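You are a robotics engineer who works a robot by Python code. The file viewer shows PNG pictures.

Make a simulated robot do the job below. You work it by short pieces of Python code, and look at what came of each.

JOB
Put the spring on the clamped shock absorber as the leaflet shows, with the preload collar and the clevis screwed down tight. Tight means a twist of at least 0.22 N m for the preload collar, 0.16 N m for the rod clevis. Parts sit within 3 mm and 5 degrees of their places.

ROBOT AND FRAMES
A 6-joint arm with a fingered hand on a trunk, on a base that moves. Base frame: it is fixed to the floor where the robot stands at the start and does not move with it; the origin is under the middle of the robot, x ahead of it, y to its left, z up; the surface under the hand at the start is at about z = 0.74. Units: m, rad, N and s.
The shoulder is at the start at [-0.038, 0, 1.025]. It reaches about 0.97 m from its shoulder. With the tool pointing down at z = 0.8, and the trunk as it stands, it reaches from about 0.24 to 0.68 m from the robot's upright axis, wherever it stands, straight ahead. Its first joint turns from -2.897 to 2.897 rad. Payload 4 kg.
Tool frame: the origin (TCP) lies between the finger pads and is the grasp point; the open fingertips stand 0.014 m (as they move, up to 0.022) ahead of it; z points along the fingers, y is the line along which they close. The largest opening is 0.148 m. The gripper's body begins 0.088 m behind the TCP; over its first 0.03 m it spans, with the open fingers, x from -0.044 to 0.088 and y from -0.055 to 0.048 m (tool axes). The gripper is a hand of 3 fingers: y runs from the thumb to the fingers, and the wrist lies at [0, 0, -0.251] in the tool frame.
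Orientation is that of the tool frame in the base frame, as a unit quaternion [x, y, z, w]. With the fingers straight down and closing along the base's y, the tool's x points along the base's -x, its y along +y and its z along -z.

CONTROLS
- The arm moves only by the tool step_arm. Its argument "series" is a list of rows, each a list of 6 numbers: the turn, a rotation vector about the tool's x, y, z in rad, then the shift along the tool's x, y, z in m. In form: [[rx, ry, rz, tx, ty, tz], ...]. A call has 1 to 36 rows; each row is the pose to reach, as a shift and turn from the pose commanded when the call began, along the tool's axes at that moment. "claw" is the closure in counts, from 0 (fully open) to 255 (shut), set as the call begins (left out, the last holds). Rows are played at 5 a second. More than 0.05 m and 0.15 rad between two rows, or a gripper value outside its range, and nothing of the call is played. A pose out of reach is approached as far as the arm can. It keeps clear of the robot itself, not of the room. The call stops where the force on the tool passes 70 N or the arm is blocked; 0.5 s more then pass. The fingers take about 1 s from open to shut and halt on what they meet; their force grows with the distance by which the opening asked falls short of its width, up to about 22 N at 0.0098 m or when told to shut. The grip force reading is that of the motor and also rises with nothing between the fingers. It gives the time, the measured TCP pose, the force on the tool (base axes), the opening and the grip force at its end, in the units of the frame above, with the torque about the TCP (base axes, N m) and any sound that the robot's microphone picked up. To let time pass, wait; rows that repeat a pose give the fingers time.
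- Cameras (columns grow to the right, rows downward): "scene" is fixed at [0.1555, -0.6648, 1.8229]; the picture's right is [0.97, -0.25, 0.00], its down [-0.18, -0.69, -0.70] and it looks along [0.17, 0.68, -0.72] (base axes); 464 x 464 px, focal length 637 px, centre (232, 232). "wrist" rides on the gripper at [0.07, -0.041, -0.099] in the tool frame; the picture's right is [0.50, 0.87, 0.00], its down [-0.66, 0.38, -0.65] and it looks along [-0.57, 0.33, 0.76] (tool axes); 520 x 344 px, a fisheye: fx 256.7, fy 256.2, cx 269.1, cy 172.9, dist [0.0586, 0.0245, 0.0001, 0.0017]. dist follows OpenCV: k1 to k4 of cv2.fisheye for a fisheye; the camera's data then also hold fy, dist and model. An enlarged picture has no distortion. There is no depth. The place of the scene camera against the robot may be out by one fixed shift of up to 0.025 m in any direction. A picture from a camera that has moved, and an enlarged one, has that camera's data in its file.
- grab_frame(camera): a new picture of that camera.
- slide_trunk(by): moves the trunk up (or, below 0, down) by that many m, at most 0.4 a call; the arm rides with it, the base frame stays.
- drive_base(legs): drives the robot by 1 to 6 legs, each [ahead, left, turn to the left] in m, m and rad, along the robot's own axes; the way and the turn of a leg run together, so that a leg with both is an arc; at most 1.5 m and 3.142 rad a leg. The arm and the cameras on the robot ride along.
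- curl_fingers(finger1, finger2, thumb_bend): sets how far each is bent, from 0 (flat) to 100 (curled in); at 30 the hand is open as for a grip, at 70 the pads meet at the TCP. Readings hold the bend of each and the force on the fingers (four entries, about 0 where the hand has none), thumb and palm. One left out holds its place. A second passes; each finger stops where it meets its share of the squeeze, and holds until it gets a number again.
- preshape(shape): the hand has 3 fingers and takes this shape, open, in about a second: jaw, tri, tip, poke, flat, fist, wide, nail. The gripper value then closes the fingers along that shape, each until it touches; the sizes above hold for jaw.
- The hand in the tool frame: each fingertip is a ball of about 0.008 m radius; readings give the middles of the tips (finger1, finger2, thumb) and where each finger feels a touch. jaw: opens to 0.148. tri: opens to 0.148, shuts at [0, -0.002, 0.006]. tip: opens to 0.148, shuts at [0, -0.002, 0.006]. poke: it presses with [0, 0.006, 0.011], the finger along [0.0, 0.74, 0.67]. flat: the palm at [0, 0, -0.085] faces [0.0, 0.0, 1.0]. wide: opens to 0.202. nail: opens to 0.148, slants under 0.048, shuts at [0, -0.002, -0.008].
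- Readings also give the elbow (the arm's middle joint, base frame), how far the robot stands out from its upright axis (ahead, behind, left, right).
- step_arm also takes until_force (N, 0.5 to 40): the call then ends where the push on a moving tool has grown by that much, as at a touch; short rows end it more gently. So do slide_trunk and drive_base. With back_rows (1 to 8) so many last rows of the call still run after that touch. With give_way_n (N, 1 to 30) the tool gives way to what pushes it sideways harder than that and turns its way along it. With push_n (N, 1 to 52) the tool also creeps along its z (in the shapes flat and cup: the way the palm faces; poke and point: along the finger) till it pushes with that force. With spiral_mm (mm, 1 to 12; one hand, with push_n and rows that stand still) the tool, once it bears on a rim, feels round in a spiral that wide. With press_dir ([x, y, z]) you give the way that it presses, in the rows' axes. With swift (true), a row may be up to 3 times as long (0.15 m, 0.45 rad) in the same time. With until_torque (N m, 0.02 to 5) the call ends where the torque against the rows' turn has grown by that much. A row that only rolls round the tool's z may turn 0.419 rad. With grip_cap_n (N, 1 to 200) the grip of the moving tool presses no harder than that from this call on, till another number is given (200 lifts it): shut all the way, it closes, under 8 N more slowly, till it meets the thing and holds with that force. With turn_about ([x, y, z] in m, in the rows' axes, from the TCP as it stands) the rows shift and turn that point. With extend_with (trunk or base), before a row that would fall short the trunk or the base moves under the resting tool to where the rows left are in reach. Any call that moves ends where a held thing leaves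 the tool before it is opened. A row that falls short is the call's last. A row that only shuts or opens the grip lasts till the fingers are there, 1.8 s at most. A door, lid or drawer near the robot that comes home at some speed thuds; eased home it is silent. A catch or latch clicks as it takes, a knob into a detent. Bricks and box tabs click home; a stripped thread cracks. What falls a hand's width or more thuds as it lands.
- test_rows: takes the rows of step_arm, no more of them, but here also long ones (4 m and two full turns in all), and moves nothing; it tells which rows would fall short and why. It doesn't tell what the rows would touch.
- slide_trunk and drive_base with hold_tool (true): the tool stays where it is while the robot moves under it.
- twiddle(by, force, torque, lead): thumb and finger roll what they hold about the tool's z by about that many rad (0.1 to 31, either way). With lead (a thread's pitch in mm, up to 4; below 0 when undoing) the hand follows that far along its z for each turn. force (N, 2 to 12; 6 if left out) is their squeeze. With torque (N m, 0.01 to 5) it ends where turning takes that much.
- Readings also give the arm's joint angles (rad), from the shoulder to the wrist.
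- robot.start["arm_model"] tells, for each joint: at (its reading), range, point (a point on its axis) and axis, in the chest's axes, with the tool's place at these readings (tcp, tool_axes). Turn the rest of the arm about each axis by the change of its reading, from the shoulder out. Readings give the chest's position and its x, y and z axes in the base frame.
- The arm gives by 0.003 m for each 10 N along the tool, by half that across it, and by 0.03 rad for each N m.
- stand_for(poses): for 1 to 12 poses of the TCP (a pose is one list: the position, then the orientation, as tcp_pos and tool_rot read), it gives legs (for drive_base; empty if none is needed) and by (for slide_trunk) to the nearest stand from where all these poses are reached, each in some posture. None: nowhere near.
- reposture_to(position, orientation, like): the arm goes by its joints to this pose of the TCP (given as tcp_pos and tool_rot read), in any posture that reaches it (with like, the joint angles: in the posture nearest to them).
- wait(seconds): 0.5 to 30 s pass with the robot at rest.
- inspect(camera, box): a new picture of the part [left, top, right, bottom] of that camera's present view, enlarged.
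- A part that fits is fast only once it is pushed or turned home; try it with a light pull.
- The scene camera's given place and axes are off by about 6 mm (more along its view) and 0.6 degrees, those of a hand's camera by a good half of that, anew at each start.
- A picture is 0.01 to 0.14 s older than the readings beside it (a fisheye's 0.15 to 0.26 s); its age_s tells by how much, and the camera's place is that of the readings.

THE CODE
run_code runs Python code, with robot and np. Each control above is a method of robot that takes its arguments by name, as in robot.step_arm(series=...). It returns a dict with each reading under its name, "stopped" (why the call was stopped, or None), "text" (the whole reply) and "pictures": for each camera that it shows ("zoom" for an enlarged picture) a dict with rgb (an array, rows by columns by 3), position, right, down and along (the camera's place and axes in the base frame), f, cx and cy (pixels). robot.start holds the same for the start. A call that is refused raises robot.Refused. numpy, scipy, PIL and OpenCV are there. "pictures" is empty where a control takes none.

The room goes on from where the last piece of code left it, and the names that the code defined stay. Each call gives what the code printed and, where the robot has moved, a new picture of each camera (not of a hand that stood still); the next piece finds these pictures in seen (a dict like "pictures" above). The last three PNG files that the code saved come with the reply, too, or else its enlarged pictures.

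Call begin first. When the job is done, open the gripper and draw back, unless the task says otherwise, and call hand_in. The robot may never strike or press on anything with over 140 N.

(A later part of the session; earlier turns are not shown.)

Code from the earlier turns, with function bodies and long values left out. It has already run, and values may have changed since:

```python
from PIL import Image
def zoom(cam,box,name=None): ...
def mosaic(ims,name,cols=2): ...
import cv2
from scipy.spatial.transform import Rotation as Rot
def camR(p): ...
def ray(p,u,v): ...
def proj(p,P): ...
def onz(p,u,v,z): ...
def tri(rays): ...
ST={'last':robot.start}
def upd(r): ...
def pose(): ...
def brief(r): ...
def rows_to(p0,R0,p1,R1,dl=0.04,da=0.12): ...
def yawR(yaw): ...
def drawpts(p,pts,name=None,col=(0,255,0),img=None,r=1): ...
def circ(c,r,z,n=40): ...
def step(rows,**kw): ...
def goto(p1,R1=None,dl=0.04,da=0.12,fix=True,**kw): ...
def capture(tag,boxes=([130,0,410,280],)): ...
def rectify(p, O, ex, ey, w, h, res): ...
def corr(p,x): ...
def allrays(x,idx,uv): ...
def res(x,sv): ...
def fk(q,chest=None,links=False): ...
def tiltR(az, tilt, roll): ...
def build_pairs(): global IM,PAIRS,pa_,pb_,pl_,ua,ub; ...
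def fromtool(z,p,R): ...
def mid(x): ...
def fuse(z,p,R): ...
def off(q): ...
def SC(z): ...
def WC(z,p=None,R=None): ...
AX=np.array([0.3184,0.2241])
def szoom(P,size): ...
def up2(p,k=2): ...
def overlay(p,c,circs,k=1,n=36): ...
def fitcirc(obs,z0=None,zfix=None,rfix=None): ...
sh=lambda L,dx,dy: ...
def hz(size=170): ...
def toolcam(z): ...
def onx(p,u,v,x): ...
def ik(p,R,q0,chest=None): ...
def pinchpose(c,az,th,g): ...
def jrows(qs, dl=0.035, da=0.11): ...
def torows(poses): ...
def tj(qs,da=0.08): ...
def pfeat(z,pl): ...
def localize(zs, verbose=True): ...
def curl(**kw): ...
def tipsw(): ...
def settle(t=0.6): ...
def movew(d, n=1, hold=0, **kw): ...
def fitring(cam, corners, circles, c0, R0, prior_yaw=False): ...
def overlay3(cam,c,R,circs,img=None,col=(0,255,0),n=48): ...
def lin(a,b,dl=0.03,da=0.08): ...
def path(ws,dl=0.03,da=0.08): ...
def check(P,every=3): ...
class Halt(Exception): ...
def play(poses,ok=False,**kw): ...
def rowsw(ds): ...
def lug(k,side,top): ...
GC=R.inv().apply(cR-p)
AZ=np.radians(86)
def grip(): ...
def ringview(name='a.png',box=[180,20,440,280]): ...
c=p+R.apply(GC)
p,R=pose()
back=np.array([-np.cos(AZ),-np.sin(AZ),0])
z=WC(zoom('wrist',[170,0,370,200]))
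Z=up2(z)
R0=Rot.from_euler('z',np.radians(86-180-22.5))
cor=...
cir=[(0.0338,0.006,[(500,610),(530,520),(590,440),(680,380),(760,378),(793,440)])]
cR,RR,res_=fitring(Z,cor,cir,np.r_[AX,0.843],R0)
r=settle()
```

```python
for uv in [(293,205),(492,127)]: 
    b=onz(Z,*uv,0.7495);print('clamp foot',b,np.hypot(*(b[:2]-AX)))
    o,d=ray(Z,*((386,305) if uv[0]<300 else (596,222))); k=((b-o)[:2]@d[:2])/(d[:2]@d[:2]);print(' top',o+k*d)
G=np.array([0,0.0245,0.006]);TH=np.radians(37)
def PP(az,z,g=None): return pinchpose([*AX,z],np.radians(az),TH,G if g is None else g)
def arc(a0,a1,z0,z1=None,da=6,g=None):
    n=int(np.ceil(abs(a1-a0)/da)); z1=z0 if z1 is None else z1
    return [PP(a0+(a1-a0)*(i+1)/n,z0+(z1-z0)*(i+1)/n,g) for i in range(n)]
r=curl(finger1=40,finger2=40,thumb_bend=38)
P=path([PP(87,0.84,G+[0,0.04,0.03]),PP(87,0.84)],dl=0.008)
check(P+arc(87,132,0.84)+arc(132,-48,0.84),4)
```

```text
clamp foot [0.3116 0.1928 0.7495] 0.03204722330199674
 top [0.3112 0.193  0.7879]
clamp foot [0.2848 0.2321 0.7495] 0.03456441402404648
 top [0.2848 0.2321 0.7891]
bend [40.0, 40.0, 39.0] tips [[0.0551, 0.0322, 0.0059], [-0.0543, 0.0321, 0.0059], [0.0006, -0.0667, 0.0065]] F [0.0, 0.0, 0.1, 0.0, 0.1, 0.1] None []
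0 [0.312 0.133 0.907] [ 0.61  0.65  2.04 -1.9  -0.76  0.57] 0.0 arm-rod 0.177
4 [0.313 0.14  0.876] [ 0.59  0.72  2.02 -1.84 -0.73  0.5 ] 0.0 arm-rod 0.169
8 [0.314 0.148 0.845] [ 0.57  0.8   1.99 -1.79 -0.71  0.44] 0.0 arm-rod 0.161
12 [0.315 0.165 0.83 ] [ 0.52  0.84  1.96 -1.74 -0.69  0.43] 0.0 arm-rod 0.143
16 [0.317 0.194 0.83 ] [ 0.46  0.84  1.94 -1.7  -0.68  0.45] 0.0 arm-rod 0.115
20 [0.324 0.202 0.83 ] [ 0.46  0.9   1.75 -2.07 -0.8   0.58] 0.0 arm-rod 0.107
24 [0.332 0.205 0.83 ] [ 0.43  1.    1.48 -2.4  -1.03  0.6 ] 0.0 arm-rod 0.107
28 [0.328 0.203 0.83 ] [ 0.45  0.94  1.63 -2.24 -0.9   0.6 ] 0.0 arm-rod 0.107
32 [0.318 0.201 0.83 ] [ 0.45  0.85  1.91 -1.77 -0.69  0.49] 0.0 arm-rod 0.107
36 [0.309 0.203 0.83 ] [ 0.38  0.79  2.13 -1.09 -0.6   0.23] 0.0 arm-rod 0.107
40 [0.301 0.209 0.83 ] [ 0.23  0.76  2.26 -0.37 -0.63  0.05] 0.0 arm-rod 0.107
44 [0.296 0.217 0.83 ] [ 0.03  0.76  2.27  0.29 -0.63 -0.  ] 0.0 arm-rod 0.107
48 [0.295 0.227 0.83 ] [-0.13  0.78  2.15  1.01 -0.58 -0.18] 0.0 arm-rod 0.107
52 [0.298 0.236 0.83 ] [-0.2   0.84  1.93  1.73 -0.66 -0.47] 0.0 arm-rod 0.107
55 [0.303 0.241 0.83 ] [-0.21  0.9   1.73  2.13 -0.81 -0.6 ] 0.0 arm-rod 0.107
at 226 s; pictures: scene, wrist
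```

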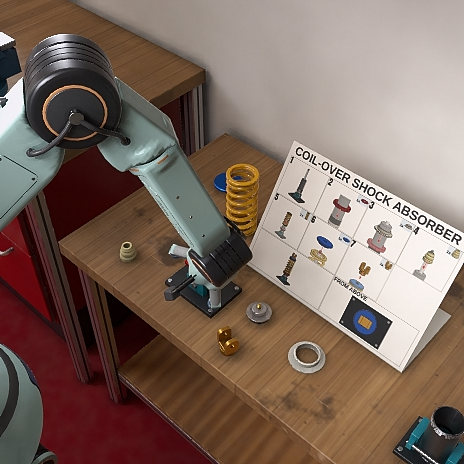

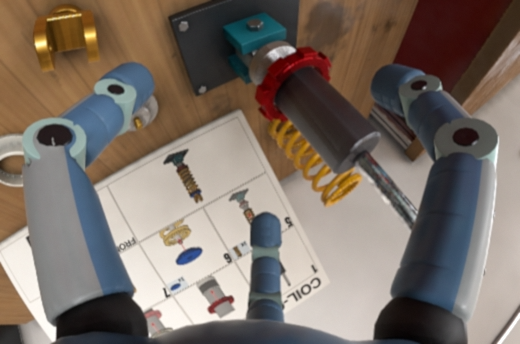

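```python
P=path([PP(87,0.86,G+[0,0.025,0.02]),PP(87,0.84)],dl=0.006)
r=play(P,until_force=4);r=settle();grip();p,R=pose();print(p+R.apply(G))
print(robot.test_rows(series=torows(arc(87,-48,0.84)))['text'])
print(robot.test_rows(series=torows(arc(87,132,0.84)))['text'])
z=WC(zoom('wrist',[180,20,440,280]));Z=up2(z)
Image.fromarray(overlay3(Z,cR,RR,[(0.0259,0.006),(0.0338,0.006)])).save('a.png')
```

```text
231.3 [0.3188, 0.1984, 0.8296] F [0.1, 0.0] [0.1, 0.0] [[0.0551, 0.0322, 0.0059], [-0.0543, 0.0321, 0.0059], [0.0006, -0.0667, 0.0065]] None [-0.14, -0.11, 0.16]
[0.32   0.2216 0.8394]
every row is in reach
fingertips at the last pose, as now bent (base frame): [[0.362, 0.257, 0.845], [0.28, 0.184, 0.844], [0.269, 0.28, 0.785]]
every row is in reach
fingertips at the last pose, as now bent (base frame): [[0.272, 0.193, 0.845], [0.354, 0.266, 0.845], [0.366, 0.171, 0.785]]
at 231 s; pictures: scene, wrist, a.png
```

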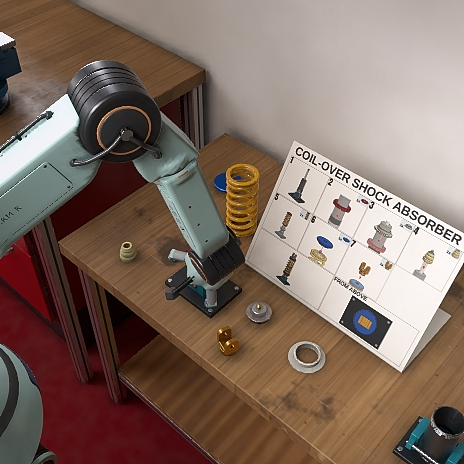

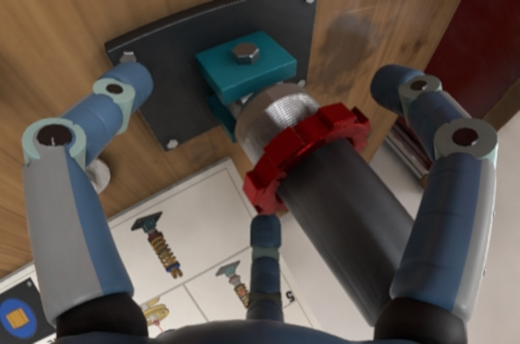

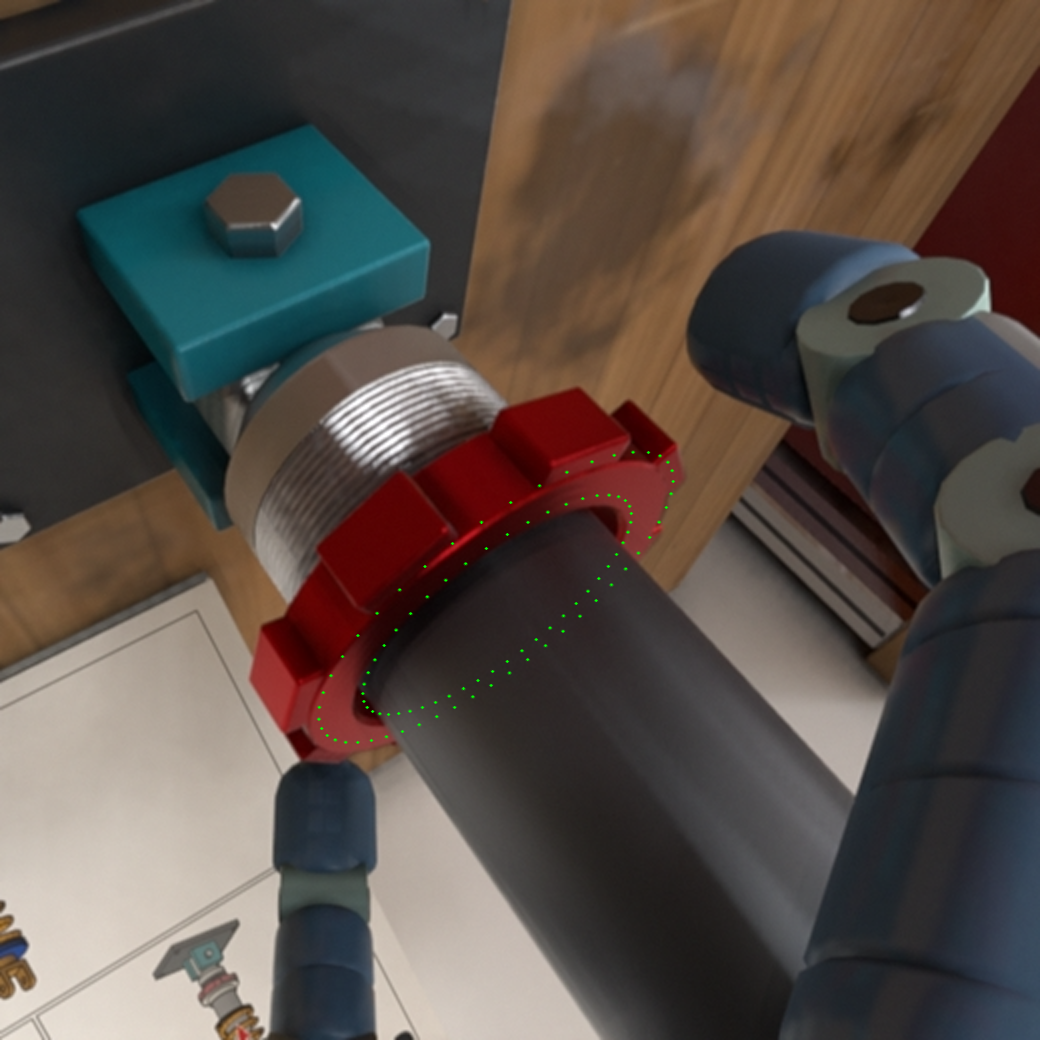

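```python
def meas():
    p,R=pose(); pf,Rf=fk(ST['last']['joint angles'])
    return 0.6*p+0.4*pf, R*Rot.from_rotvec(0.3*(R.inv()*Rot.from_matrix(Rf)).as_rotvec())
ST['cmd']=meas()
def step(rows,blend=0.35,**kw):
    r=upd(robot.step_arm(series=rows,**kw))
    pm,Rm=meas()
    if r['stopped'] or kw.get('push_n') or kw.get('give_way_n') or kw.get('turn_about'):
        ST['cmd']=(pm,Rm)
    else:
        p,R=ST['cmd']; l=np.array(rows[-1]); p,R=p+R.apply(l[3:]),R*Rot.from_rotvec(l[:3])
        if np.linalg.norm(pm-p)>0.006 and np.linalg.norm(r['ft_force'])<3: print('cmd off',pm-p); blend=1
        if np.linalg.norm(r['ft_force'])>3: blend=0
        ST['cmd']=(p+blend*(pm-p),R*Rot.from_rotvec(blend*(R.inv()*Rm).as_rotvec()))
    return r
def torows(poses):
    p0,R0=ST['cmd']; return [list(map(float,np.r_[(R0.inv()*R).as_rotvec(),R0.inv().apply(p-p0)])) for p,R in poses]
def play(poses,ok=False,**kw):
    r=None
    while poses:
        ch,poses=poses[:36],poses[36:]
        r=step(torows(ch),**kw)
        if r['stopped']:
            print('STOP',r['stopped'])
            if not ok: print(r['text']); raise Halt(r['stopped'])
            break
    return r
def path(ws,dl=0.03,da=0.08):
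    out=[];a=ST['cmd']
    for b in ws: out+=lin(a,b,dl,da);a=b
    return out
def movew(d,n=1,hold=0,ok=False,**kw):
    p,R=ST['cmd'];d=np.array(d,float)
    P=[(p+d*(i+1)/n,R) for i in range(n)]
    return play(P+[P[-1]]*hold,ok=ok,**kw)
def where(g=None):
    p,R=meas(); return p+R.apply(G if g is None else g)
r=play([PP(87,0.84)]*2);print(where()-[*AX,0.84])
for a0,a1 in [(87,42),(42,-3),(-3,-48),(-48,42),(42,132)]:
    r=play(arc(a0,a1,0.84,da=5),until_force=4);print(a1,where()-[*AX,0.84],r['joint angles'],r['finger forces'],r['ft_force'])
    if a1==-48: Image.fromarray(up2(szoom([*AX,0.9],200))['rgb']).save('a.png')
Image.fromarray(up2(szoom([*AX,0.9],200))['rgb']).save('b.png')
```

```text
[-0.0012  0.0007 -0.0002]
42 [-0.0005  0.0001  0.0011] [0.23, 0.763, 0.0, 2.269, -0.361, -0.642, 0.042] [0.0, 0.0, 0.0, 0.0, 0.0, 0.0] [0.1, 0.5, 0.0]
-3 [-0.0003  0.0019 -0.0006] [-0.113, 0.775, 0.0, 2.166, 0.916, -0.578, -0.148] [0.1, 0.1, 0.1, 0.0, 0.1, 0.0] [0.2, 0.3, 0.5]
-48 [-0.001   0.0005  0.0017] [-0.209, 0.897, 0.0, 1.731, 2.128, -0.805, -0.597] [0.0, 0.0, 0.0, 0.1, 0.0, 0.0] [0.5, 0.5, -0.8]
42 [-0.001  -0.0011 -0.0007] [0.23, 0.764, 0.0, 2.269, -0.356, -0.637, 0.035] [0.0, 0.0, 0.0, 0.1, 0.0, 0.0] [-0.8, -0.2, -0.5]
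132 [ 0.     -0.0001 -0.0011] [0.412, 1.026, 0.0, 1.405, -2.473, -1.091, 0.592] [0.0, 0.0, 0.1, 0.1, 0.0, 0.0] [0.0, 0.1, 0.2]
at 247 s; pictures: scene, wrist, a.png, b.png
```

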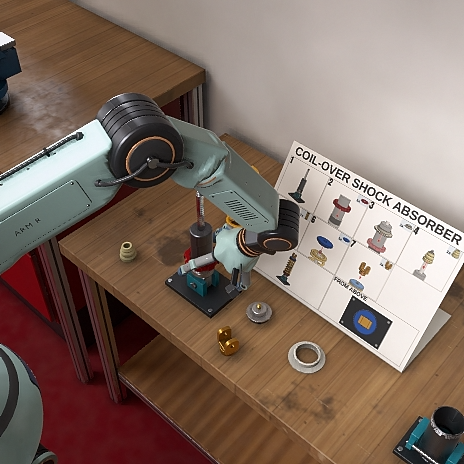

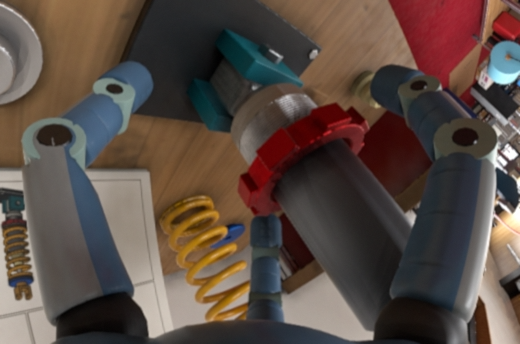

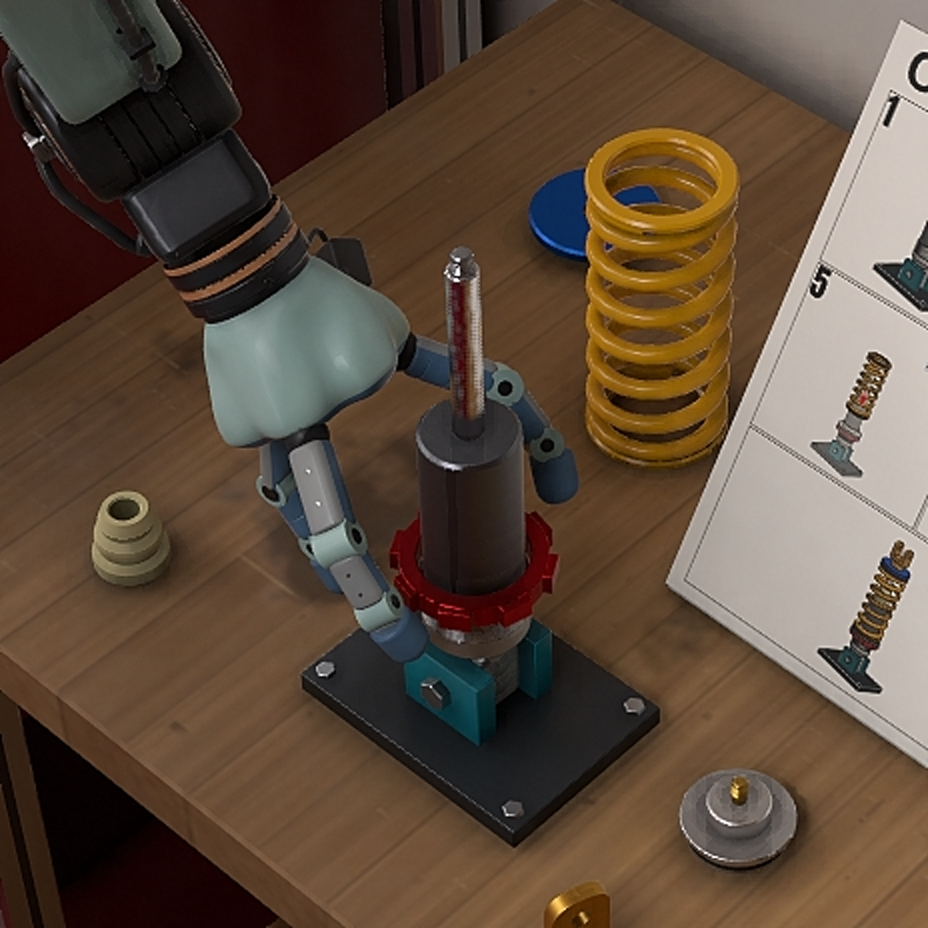

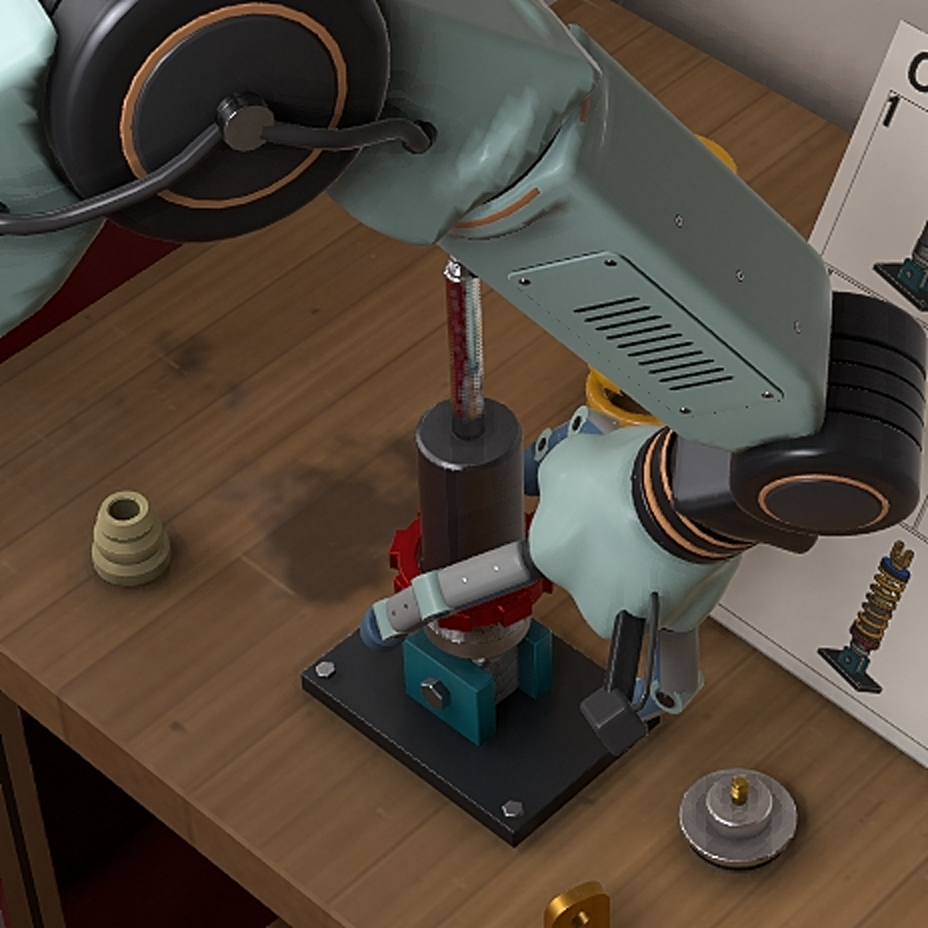

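```python
def wrench(n=4):
    F=[];T=[]
    for i in range(n):
        r=settle(0.5);F.append(r['mean force']);T.append(r['ft_torque'])
    F=np.mean(F,0);T=np.mean(T,0);p,R=meas()
    tz=T[2]+np.cross(p-np.r_[AX,p[2]],F)[2]
    return F,T,tz
def show(tag,n=3):
    F,T,tz=wrench(n);r=ST['last']
    print(tag,'F',np.round(F,1),'T',np.round(T,2),'tz %.3f'%tz,'fing',r['finger forces'][:2],r['fingertips'][:2],np.round(where()-np.r_[AX,0],4))
    return F,T,tz
show('open')
r=curl(finger1=47,finger2=47);r=curl(finger1=54,finger2=54);show('shut')
G2=np.array([0,0.0215,0.006])
ZC=0.840
r=play([PP(132,ZC,G2)]*2);show('relieved')
az=132
for k in range(3):
    r=play(arc(az,az-30,ZC,da=4,g=G2),ok=True,until_torque=0.2);az-=30;show(az)
    if r['stopped']:break
Image.fromarray(up2(zoom('wrist',[180,20,440,280]))['rgb']).save('a.png')
```

```text
open F [ 0.1 -0.1  0.1] T [ 0.   -0.   -0.01] tz -0.013 fing [0.1, 0.1] [[0.0551, 0.0322, 0.0059], [-0.0543, 0.0321, 0.0059]] [-0.0002  0.      0.8389]
bend [47.0, 47.0, 40.0] tips [[0.044, 0.025, 0.007], [-0.0435, 0.0261, 0.0065], [-0.0008, -0.0676, 0.0059]] F [0.0, 0.1, 0.1, 0.0, 0.0, 0.0] None []
bend [50.0, 50.0, 40.0] tips [[0.0391, 0.0211, 0.0072], [-0.0402, 0.0214, 0.0059], [0.0002, -0.0691, 0.0056]] F [6.6, 6.0, 0.0, 0.0, 0.0, 0.0] None [('touch', [[0.0346, 0.0223, 0.0067], [-0.0343, 0.023, 0.0065], None])]
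shut F [-1.9  1.3  2.9] T [0.04 0.01 0.  ] tz -0.012 fing [6.3, 6.0] [[0.0391, 0.0211, 0.0072], [-0.0402, 0.0214, 0.0059]] [-0.0006  0.0006  0.8401]
relieved F [-1.2  0.2 -0.7] T [ 0.01 -0.03  0.01] tz -0.005 fing [6.8, 6.2] [[0.039, 0.0193, 0.007], [-0.0393, 0.0186, 0.0054]] [-0.002   0.0019  0.8422]
102 F [-1.6  0.3  1.8] T [0.03 0.02 0.08] tz 0.046 fing [6.8, 5.5] [[0.0391, 0.0184, 0.0067], [-0.0386, 0.0203, 0.0074]] [-0.0008  0.002   0.8417]
72 F [-3.7  1.7  0.1] T [ 0.01 -0.02  0.1 ] tz 0.013 fing [8.6, 4.6] [[0.04, 0.0173, 0.0064], [-0.0369, 0.0187, 0.0063]] [0.0017 0.0021 0.8421]
42 F [-0.8  1.7 -0.1] T [-0.01  0.01  0.09] tz 0.051 fing [7.2, 6.4] [[0.0392, 0.0181, 0.0057], [-0.0375, 0.0195, 0.0067]] [0.0007 0.0018 0.8419]
at 264 s; pictures: scene, wrist, a.png
```

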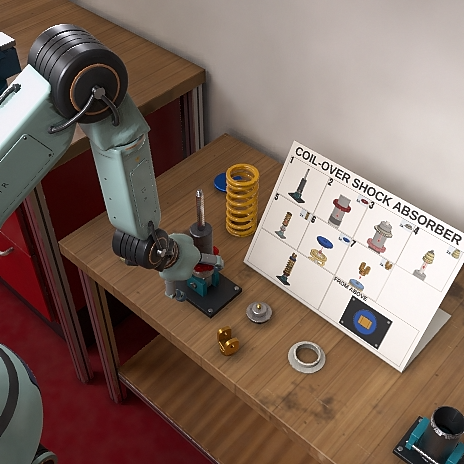

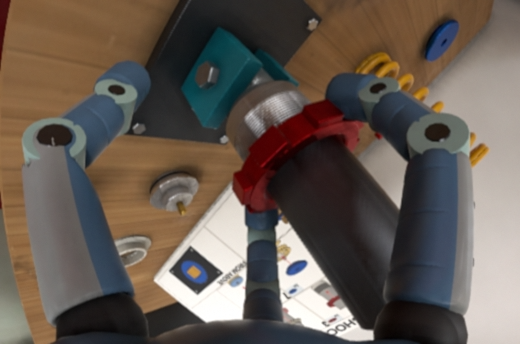

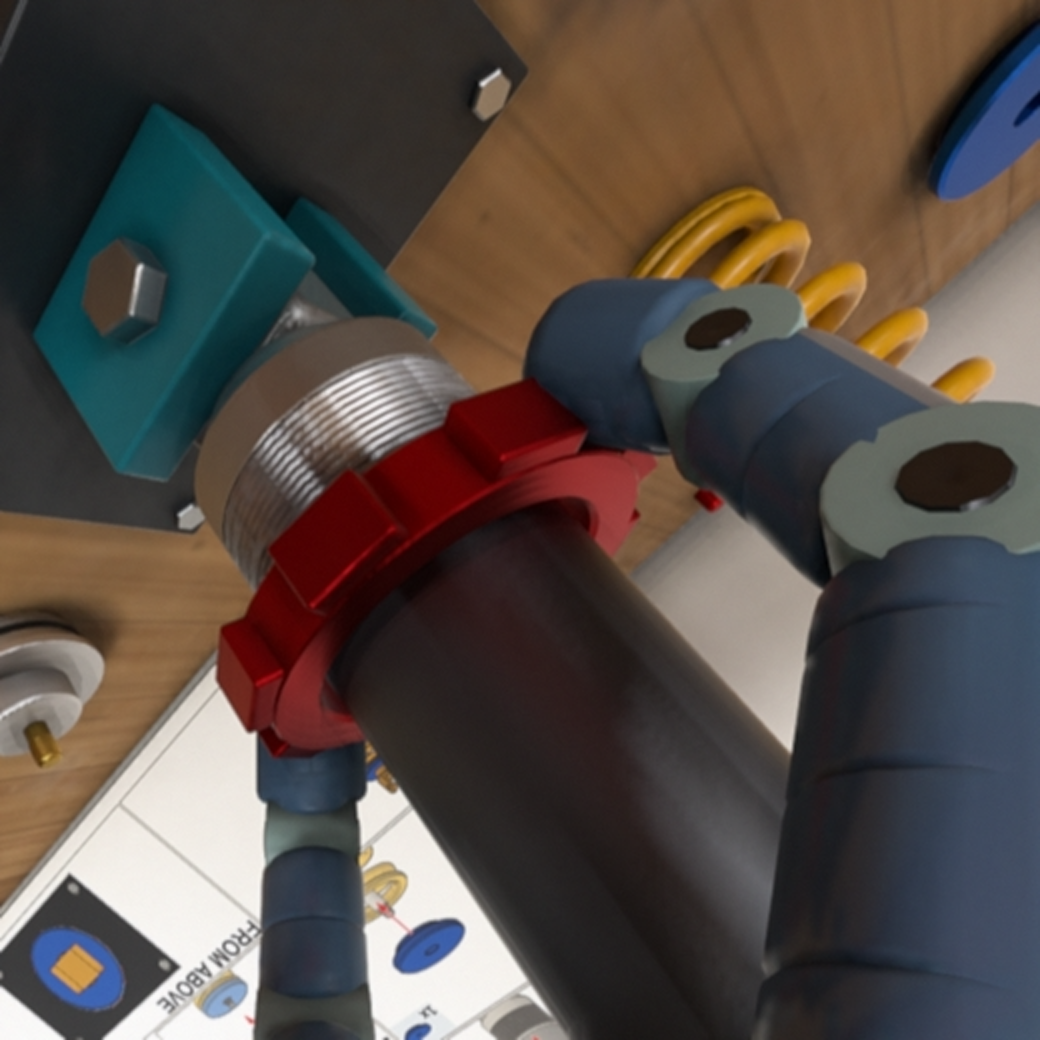

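```python
AXR=np.array([0.3167,0.2251])
def PP(az,z,g=None): return pinchpose([*AXR,z],np.radians(az),TH,G if g is None else g)
def wrench(n=4):
    F=[];T=[]
    for i in range(n):
        r=settle(0.5);F.append(r['mean force']);T.append(r['ft_torque'])
    F=np.mean(F,0);T=np.mean(T,0);p,R=meas()
    return F,T,T[2]+np.cross(p-np.r_[AXR,p[2]],F)[2]
for k in range(2):
    r=play(arc(az,az-45,ZC-0.0005,da=4,g=G2),ok=True,until_torque=0.2);az-=45;show(az)
    if r['stopped']:break
r=curl(finger1=41,finger2=41);r=settle()
SV=SC(zoom('scene',[180,238,226,284]));S2=up2(SV)
def collar_edges(zc,yaw):
    R=Rot.from_euler('z',yaw);pts=[]
    for k in range(8):
        c=[lug(k,-1,-1),lug(k,1,-1),lug(k,1,1),lug(k,-1,1)]
        for i in range(4): pts+=list(np.linspace(c[i],c[(i+1)%4],6)[:-1])
    return R.apply(np.array(pts))+np.r_[AX,zc]
im=drawpts(S2,collar_edges(0.840,np.radians(19.5)),r=0.8);Image.fromarray(im).save('a.png')
```

```text
-3 F [0.9 0.5 0.2] T [0.01 0.01 0.05] tz 0.038 fing [6.9, 7.1] [[0.0378, 0.0178, 0.0054], [-0.0375, 0.0194, 0.0067]] [0.0015 0.0013 0.8414]
-48 F [ 3.1 -1.2 -1.3] T [0.02 0.06 0.05] tz 0.015 fing [7.4, 6.1] [[0.0393, 0.0182, 0.0071], [-0.0383, 0.0194, 0.0075]] [ 0.0026 -0.0015  0.8406]
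bend [41.0, 41.0, 39.0] tips [[0.0536, 0.0312, 0.0061], [-0.0543, 0.031, 0.0064], [-0.0001, -0.068, 0.0057]] F [0.1, 0.0, 0.0, 0.0, 0.0, 0.0] None []
at 274 s; pictures: scene, wrist, a.png
```

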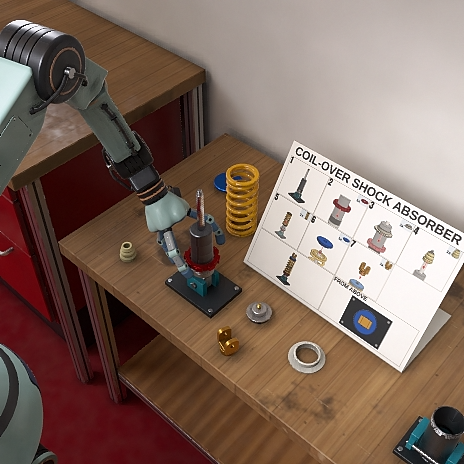

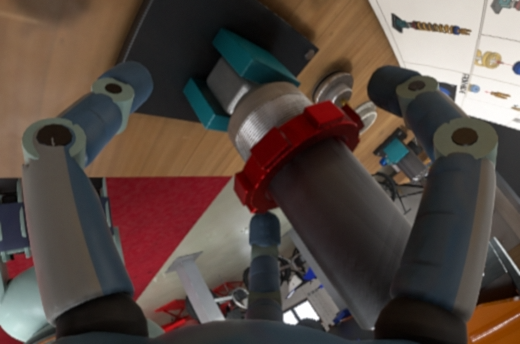

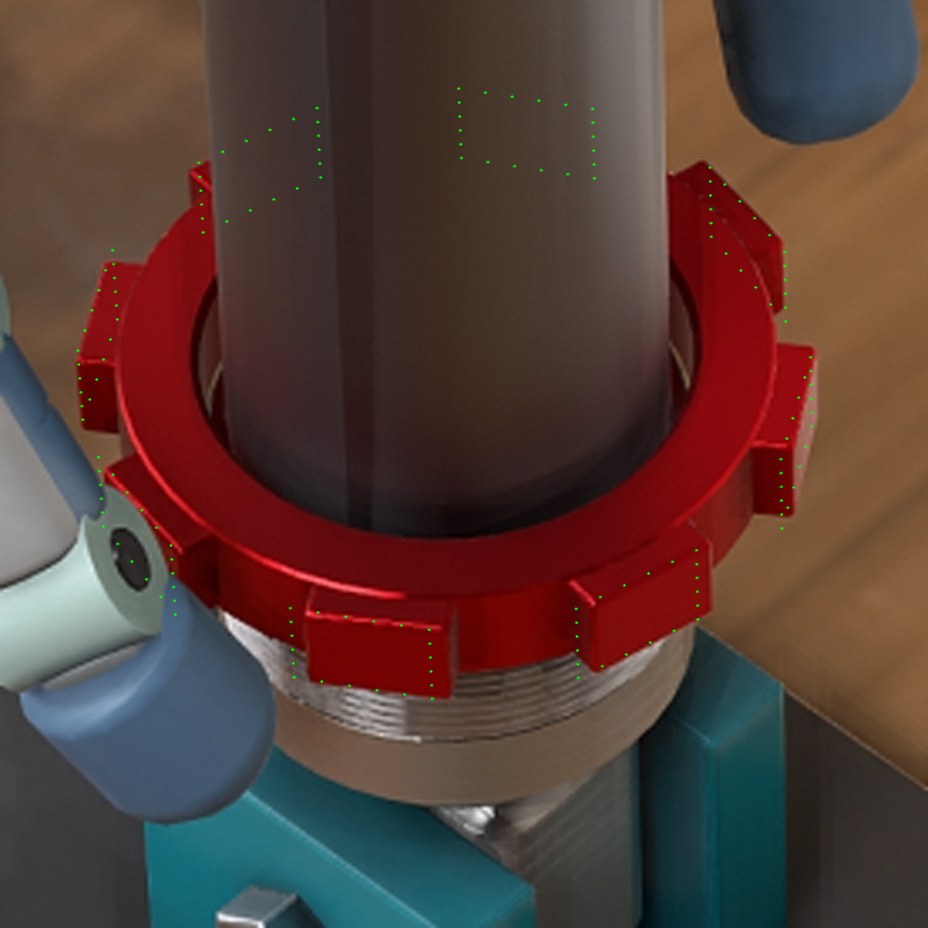

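```python
def redmask(rgb):
    f=rgb.astype(float); return (f[...,0]>2.6*f[...,1]+5)&(f[...,0]>2.2*f[...,2]+5)&(f[...,0]>25)
def render_collar(cam,zc,yaw,dxy=(0,0)):
    M=np.zeros(cam['rgb'].shape[:2],np.uint8);c=np.r_[AX+dxy,zc];R=Rot.from_euler('z',yaw)
    parts=[np.r_[circ([0,0],0.0342,-0.0057,64),circ([0,0],0.0342,0.0057,64)]]
    for k in range(8):
        L=np.array([lug(k,s,t) for s in(-1,1) for t in(-1,1)]);parts.append(np.r_[L,L*[0.8,0.8,1]])
    for X in parts:
        Q=proj(cam,c+R.apply(X));cv2.fillConvexPoly(M,cv2.convexHull((Q*16).astype(np.int32)),1,cv2.LINE_8,4)
    return M>0
def bottom(M):
    return np.where(M.any(0),M.shape[0]-1-np.argmax(M[::-1],0),0).astype(float)
def measure_collar(z0,save=None):
    cam=up2(SC(zoom('scene',[180,240,226,286])))
    b=bottom(cv2.morphologyEx(redmask(cam['rgb']).astype(np.uint8),cv2.MORPH_OPEN,np.ones((3,3)))>0);cols=slice(250,800)
    best=None
    for yaw in np.arange(0,45,1.0):
        m=bottom(render_collar(cam,z0,np.radians(yaw)));d=(b-m)[cols];o=np.median(d);e=np.minimum(abs(d-o),10).mean()
        if best is None or e<best[0]: best=(e,yaw,o)
    e,yaw,o=best
    k=(proj(cam,[*AX,z0-0.001])-proj(cam,[*AX,z0]))[0,1]
    zc=z0-o/k*0.001
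    if save: Image.fromarray(drawpts(cam,collar_edges(zc,np.radians(yaw)),r=0.8)).save(save)
    return zc,yaw,e
zc,yaw,e=measure_collar(0.84);print(zc,yaw,e)
LOG=[(180,zc,yaw)]
def stroke(zc,yaw,lim=0.17,lead=0.0,span=180):
    a0=(yaw+22.5-110)%45+110-4   # gap azimuth between 106 and 151
    a0=(yaw+22.5)%45+90
    if a0<112: a0+=45
    if a0>140: a0-=45
    cur=ST.get('az',-48)
    play(arc(cur,a0,zc,da=8),until_force=None) if False else play(arc(cur,a0,zc,da=7))
    play([PP(a0,zc)]*2)
    robot.curl_fingers(finger1=47,finger2=47);upd(robot.curl_fingers(finger1=55,finger2=55))
    play([PP(a0,zc-0.001,G2)]*2)
    a1=-48
    P=arc(a0,a1,zc-0.001,zc-0.001-lead*(a0-a1)/360,da=5.3,g=G2)
    r=play(P[:36],ok=True,until_torque=lim)
    p,R=meas();zt=R.apply([0,0,1]);ST['az']=np.degrees(np.arctan2(zt[1],zt[0]))
    F,T,tz=show('stroke %.0f->%.0f'%(a0,ST['az']),2)
    return r['stopped'],a0-ST['az']
for k in range(2):
    st,turned=stroke(zc,yaw)
    if st: break
    upd(robot.curl_fingers(finger1=41,finger2=41));settle()
    zc,yaw,e=measure_collar(zc,'a.png');LOG.append((LOG[-1][0]+turned,zc,yaw));print(LOG[-1],e)
```

```text
0.84 22.0 2.1872727272727275
stroke 134->-48 F [ 4.1 -1.2  0.4] T [0.04 0.02 0.07] tz 0.022 fing [8.0, 6.9] [[0.0388, 0.0185, 0.0069], [-0.036, 0.02, 0.0072]] [ 0.0002 -0.0006  0.8401]
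(np.float64(362.28826494533), np.float64(0.8393870516558365), np.float64(20.0)) 2.1745454545454543
stroke 132->-48 F [ 4.3 -0.9  0.4] T [0.04 0.   0.06] tz 0.010 fing [8.6, 6.4] [[0.0393, 0.0187, 0.0067], [-0.0354, 0.0209, 0.0059]] [ 0.0011 -0.0008  0.8389]
(np.float64(542.433561578898), np.float64(0.83862036194748), np.float64(21.0)) 2.1763636363636363
at 315 s; pictures: scene, wrist, a.png
```

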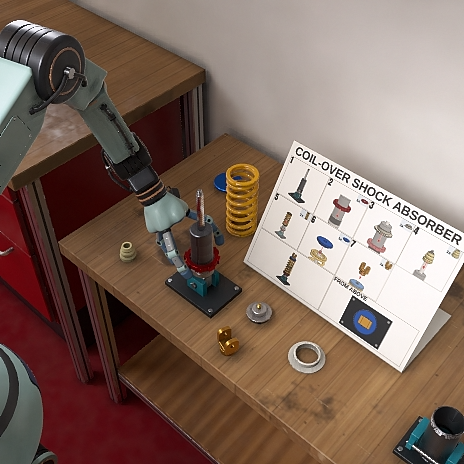

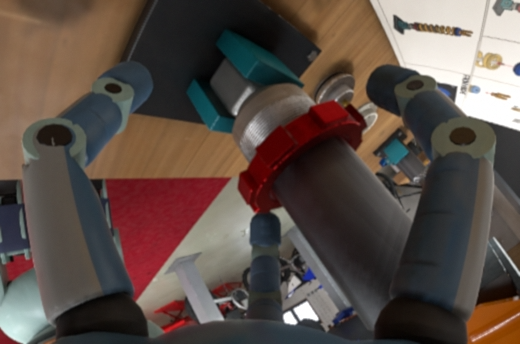

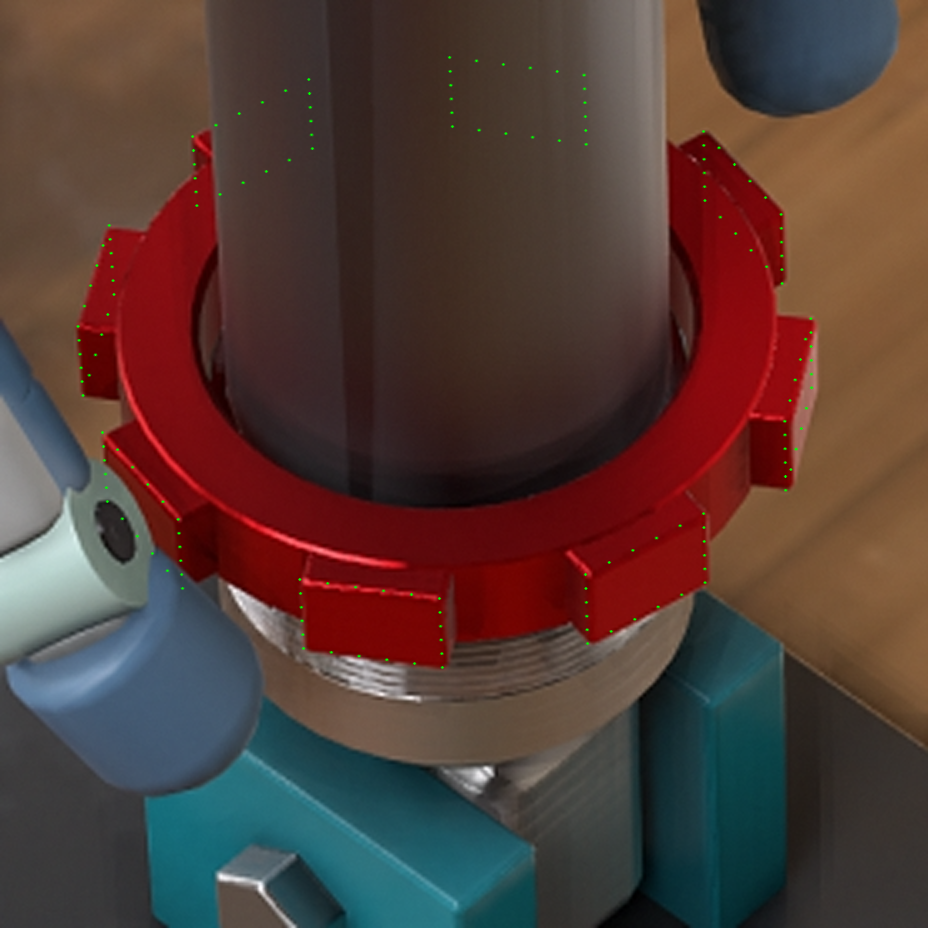

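```python
def stroke(zc,yaw,lim=0.13):
    a0=(yaw+22.5)%45+90
    if a0<112: a0+=45
    if a0>140: a0-=45
    play(arc(ST['az'],a0,zc,da=7));play([PP(a0,zc)]*2)
    robot.curl_fingers(finger1=47,finger2=47);upd(robot.curl_fingers(finger1=55,finger2=55))
    play([PP(a0,zc-0.001,G2)]*2)
    for a,b in [(a0,42),(42,-48)]:
        r=play(arc(a,b,zc-0.0012,da=2.8,g=G2)[:36],ok=True,until_torque=lim)
        p,R=meas();zt=R.apply([0,0,1]);ST['az']=np.degrees(np.arctan2(zt[1],zt[0]))
        F,T,tz=show('stroke %.0f->%.0f'%(a,ST['az']),2)
        if r['stopped'] or tz>0.13: print(r['text'][-300:]);return True,a0-ST['az']
    return False,a0-ST['az']
for k in range(5):
    st,turned=stroke(zc,yaw)
    if st: break
    upd(robot.curl_fingers(finger1=41,finger2=41));settle()
    zc,yaw,e=measure_collar(zc,'a.png');LOG.append((LOG[-1][0]+turned,zc,yaw));print(np.round(LOG[-1],4),e)
```

```text
stroke 134->42 F [3.  0.4 0.5] T [-0.    0.02  0.02] tz 0.062 fing [6.8, 8.3] [[0.0367, 0.0179, 0.0054], [-0.0412, 0.0216, 0.0071]] [0.0011 0.0026 0.8391]
stroke 42->-48 F [ 6.6 -1.1  0.1] T [0.03 0.05 0.12] tz 0.040 fing [10.1, 7.2] [[0.0399, 0.0188, 0.0059], [-0.0355, 0.0217, 0.0069]] [-0.0005 -0.0009  0.8386]
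[723.6147   0.8379  22.    ] 2.418181818181818
stroke 134->43 F [4.6 0.1 0.3] T [-0.02  0.04 -0.02] tz 0.044 fing [5.6, 9.0] [[0.0379, 0.0189, 0.0071], [-0.0401, 0.0213, 0.0068]] [0.0001 0.0022 0.8383]
stroke 42->-48 F [ 2.8 -2.9  0.1] T [0.03 0.02 0.03] tz 0.032 fing [6.4, 7.5] [[0.0379, 0.0202, 0.0071], [-0.0356, 0.0214, 0.0068]] [-0.0012  0.0002  0.8374]
[906.2567   0.8371  20.    ] 2.1872727272727275
stroke 132->43 F [1.4 3.3 0.3] T [0.01 0.04 0.06] tz 0.025 fing [7.5, 7.7] [[0.0377, 0.0194, 0.0058], [-0.0386, 0.0202, 0.0065]] [-0.0001  0.0016  0.8372]
stroke 42->-48 F [ 4.4 -0.6 -1.5] T [0.04 0.06 0.1 ] tz 0.047 fing [8.1, 6.6] [[0.0402, 0.0186, 0.007], [-0.0353, 0.0191, 0.006]] [-0.0005 -0.0023  0.8374]
[1086.9453    0.8363   20.    ] 2.3836363636363638
stroke 132->43 F [4.6 0.4 2.1] T [0.03 0.02 0.01] tz 0.067 fing [6.5, 9.4] [[0.0381, 0.019, 0.007], [-0.0421, 0.021, 0.0068]] [0.0002 0.0027 0.8363]
stroke 42->-47 F [ 3.4 -1.6  0.2] T [0.04 0.02 0.07] tz 0.044 fing [7.9, 7.6] [[0.0381, 0.019, 0.007], [-0.0356, 0.0207, 0.0057]] [-0.0003 -0.0016  0.8359]
[1266.7084    0.8355   21.    ] 2.1745454545454543
stroke 134->43 F [0.1 1.4 1.8] T [0.04 0.04 0.04] tz 0.019 fing [7.6, 6.4] [[0.0362, 0.0177, 0.0071], [-0.0423, 0.0245, 0.0076]] [0.0003 0.0029 0.8353]
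stroke 42->-48 F [ 5.  -0.8 -0.3] T [0.08 0.01 0.13] tz 0.059 fing [8.6, 6.1] [[0.0387, 0.0192, 0.0066], [-0.039, 0.0237, 0.0079]] [-0.0007  0.0001  0.8356]
[1448.5014    0.8349   23.    ] 2.3127272727272725
at 453 s; pictures: scene, wrist, a.png
```

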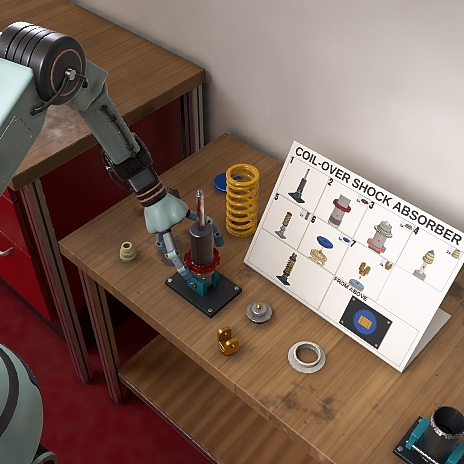

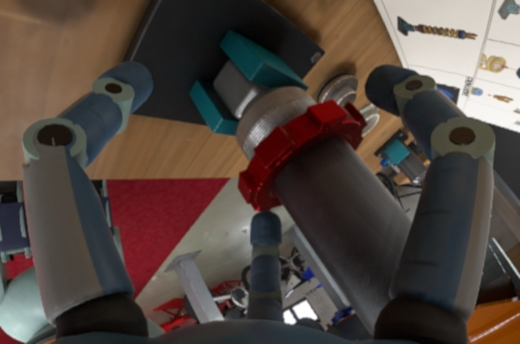

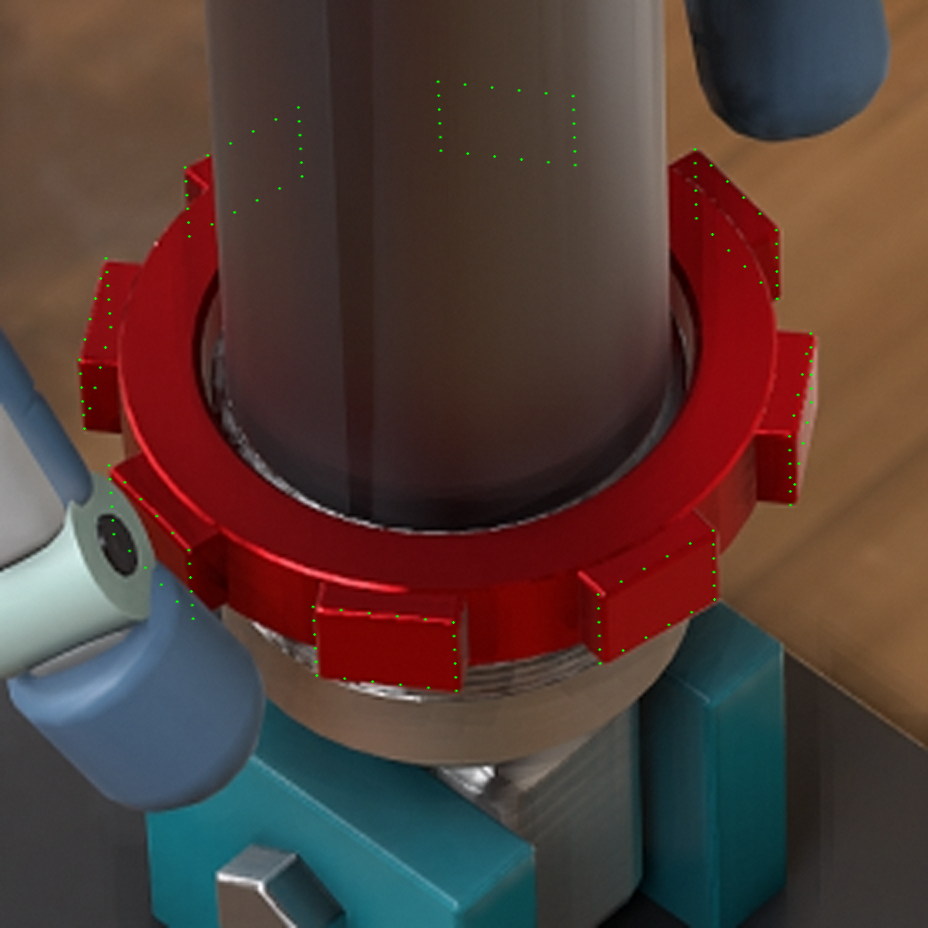

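```python
AXR=np.array([0.3179,0.2248])
for k in range(5):
    st,turned=stroke(zc,yaw)
    if st: break
    upd(robot.curl_fingers(finger1=41,finger2=41));settle()
    zc,yaw,e=measure_collar(zc,'a.png');LOG.append((LOG[-1][0]+turned,zc,yaw));print(np.round(LOG[-1],4),e)
```

```text
stroke 136->42 F [-0.7  2.2  2.6] T [ 0.04 -0.04  0.1 ] tz 0.051 fing [8.2, 6.4] [[0.0389, 0.0195, 0.0076], [-0.0371, 0.0185, 0.0072]] [0.0011 0.0021 0.8345]
stroke 42->-48 F [ 1.8 -0.5  0.7] T [0.01 0.02 0.04] tz 0.019 fing [7.5, 8.0] [[0.0381, 0.0182, 0.0074], [-0.037, 0.0198, 0.0066]] [ 0.0025 -0.001   0.8344]
[1631.9314    0.834    22.    ] 2.247272727272727
stroke 134->42 F [1.  0.6 0.4] T [0.02 0.   0.  ] tz 0.005 fing [6.6, 7.0] [[0.0392, 0.0186, 0.007], [-0.0385, 0.0188, 0.0068]] [0.0015 0.0023 0.8355]
STOP stopped in row 28: the torque grew by the amount asked; the commanded pose is now the measured one
stroke 42->-32 F [ 0.7 -0.4  0.7] T [ 0.01 -0.03  0.03] tz 0.028 fing [6.2, 7.1] [[0.039, 0.0182, 0.0079], [-0.0368, 0.0202, 0.007]] [0.0021 0.0002 0.834 ]
 [-0.1235, -0.0181, 0.629]
stands out: [0.561, 0.26, 0.333, 0.26]
chest position: [-0.1628, -0.0452, 1.1598]
chest axes: [[0.8041, 0.5873, -0.0923], [-0.5898, 0.8076, 0.0001], [0.0746, 0.0544, 0.9957]]
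stopped in row 28: the torque grew by the amount asked; the commanded pose is now the measured one
at 505 s; pictures: scene, wrist, a.png
```

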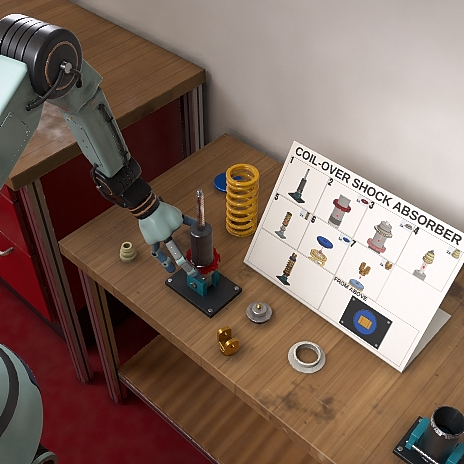

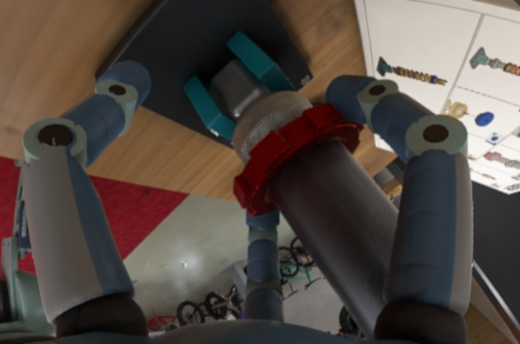

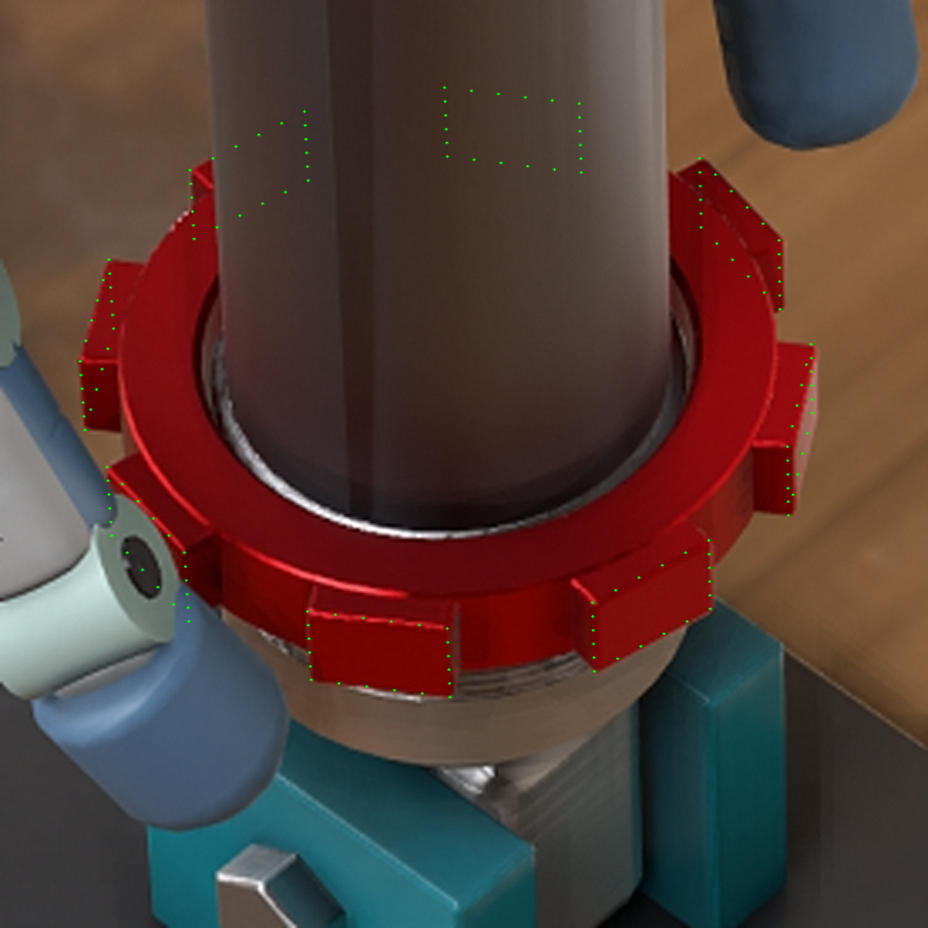

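```python
def creep(a_end,stepdeg=4,lim=0.2,zz=None):
    az=ST['az']
    while az>a_end+0.5:
        a=max(a_end,az-stepdeg)
        play(arc(az,a,(zc-0.0012) if zz is None else zz,da=1.5,g=G2));az=a;ST['az']=a
        F,T,tz=show('%.1f'%az,3)
        if tz>lim: return True
    return False
print(creep(-48))
```

```text
-35.7 F [ 2.   0.4 -1.2] T [ 0.09 -0.01  0.23] tz 0.201 fing [7.6, 8.3] [[0.0391, 0.0169, 0.007], [-0.0363, 0.0195, 0.0077]] [ 0.0027 -0.0024  0.835 ]
True
at 507 s; pictures: scene, wrist
```

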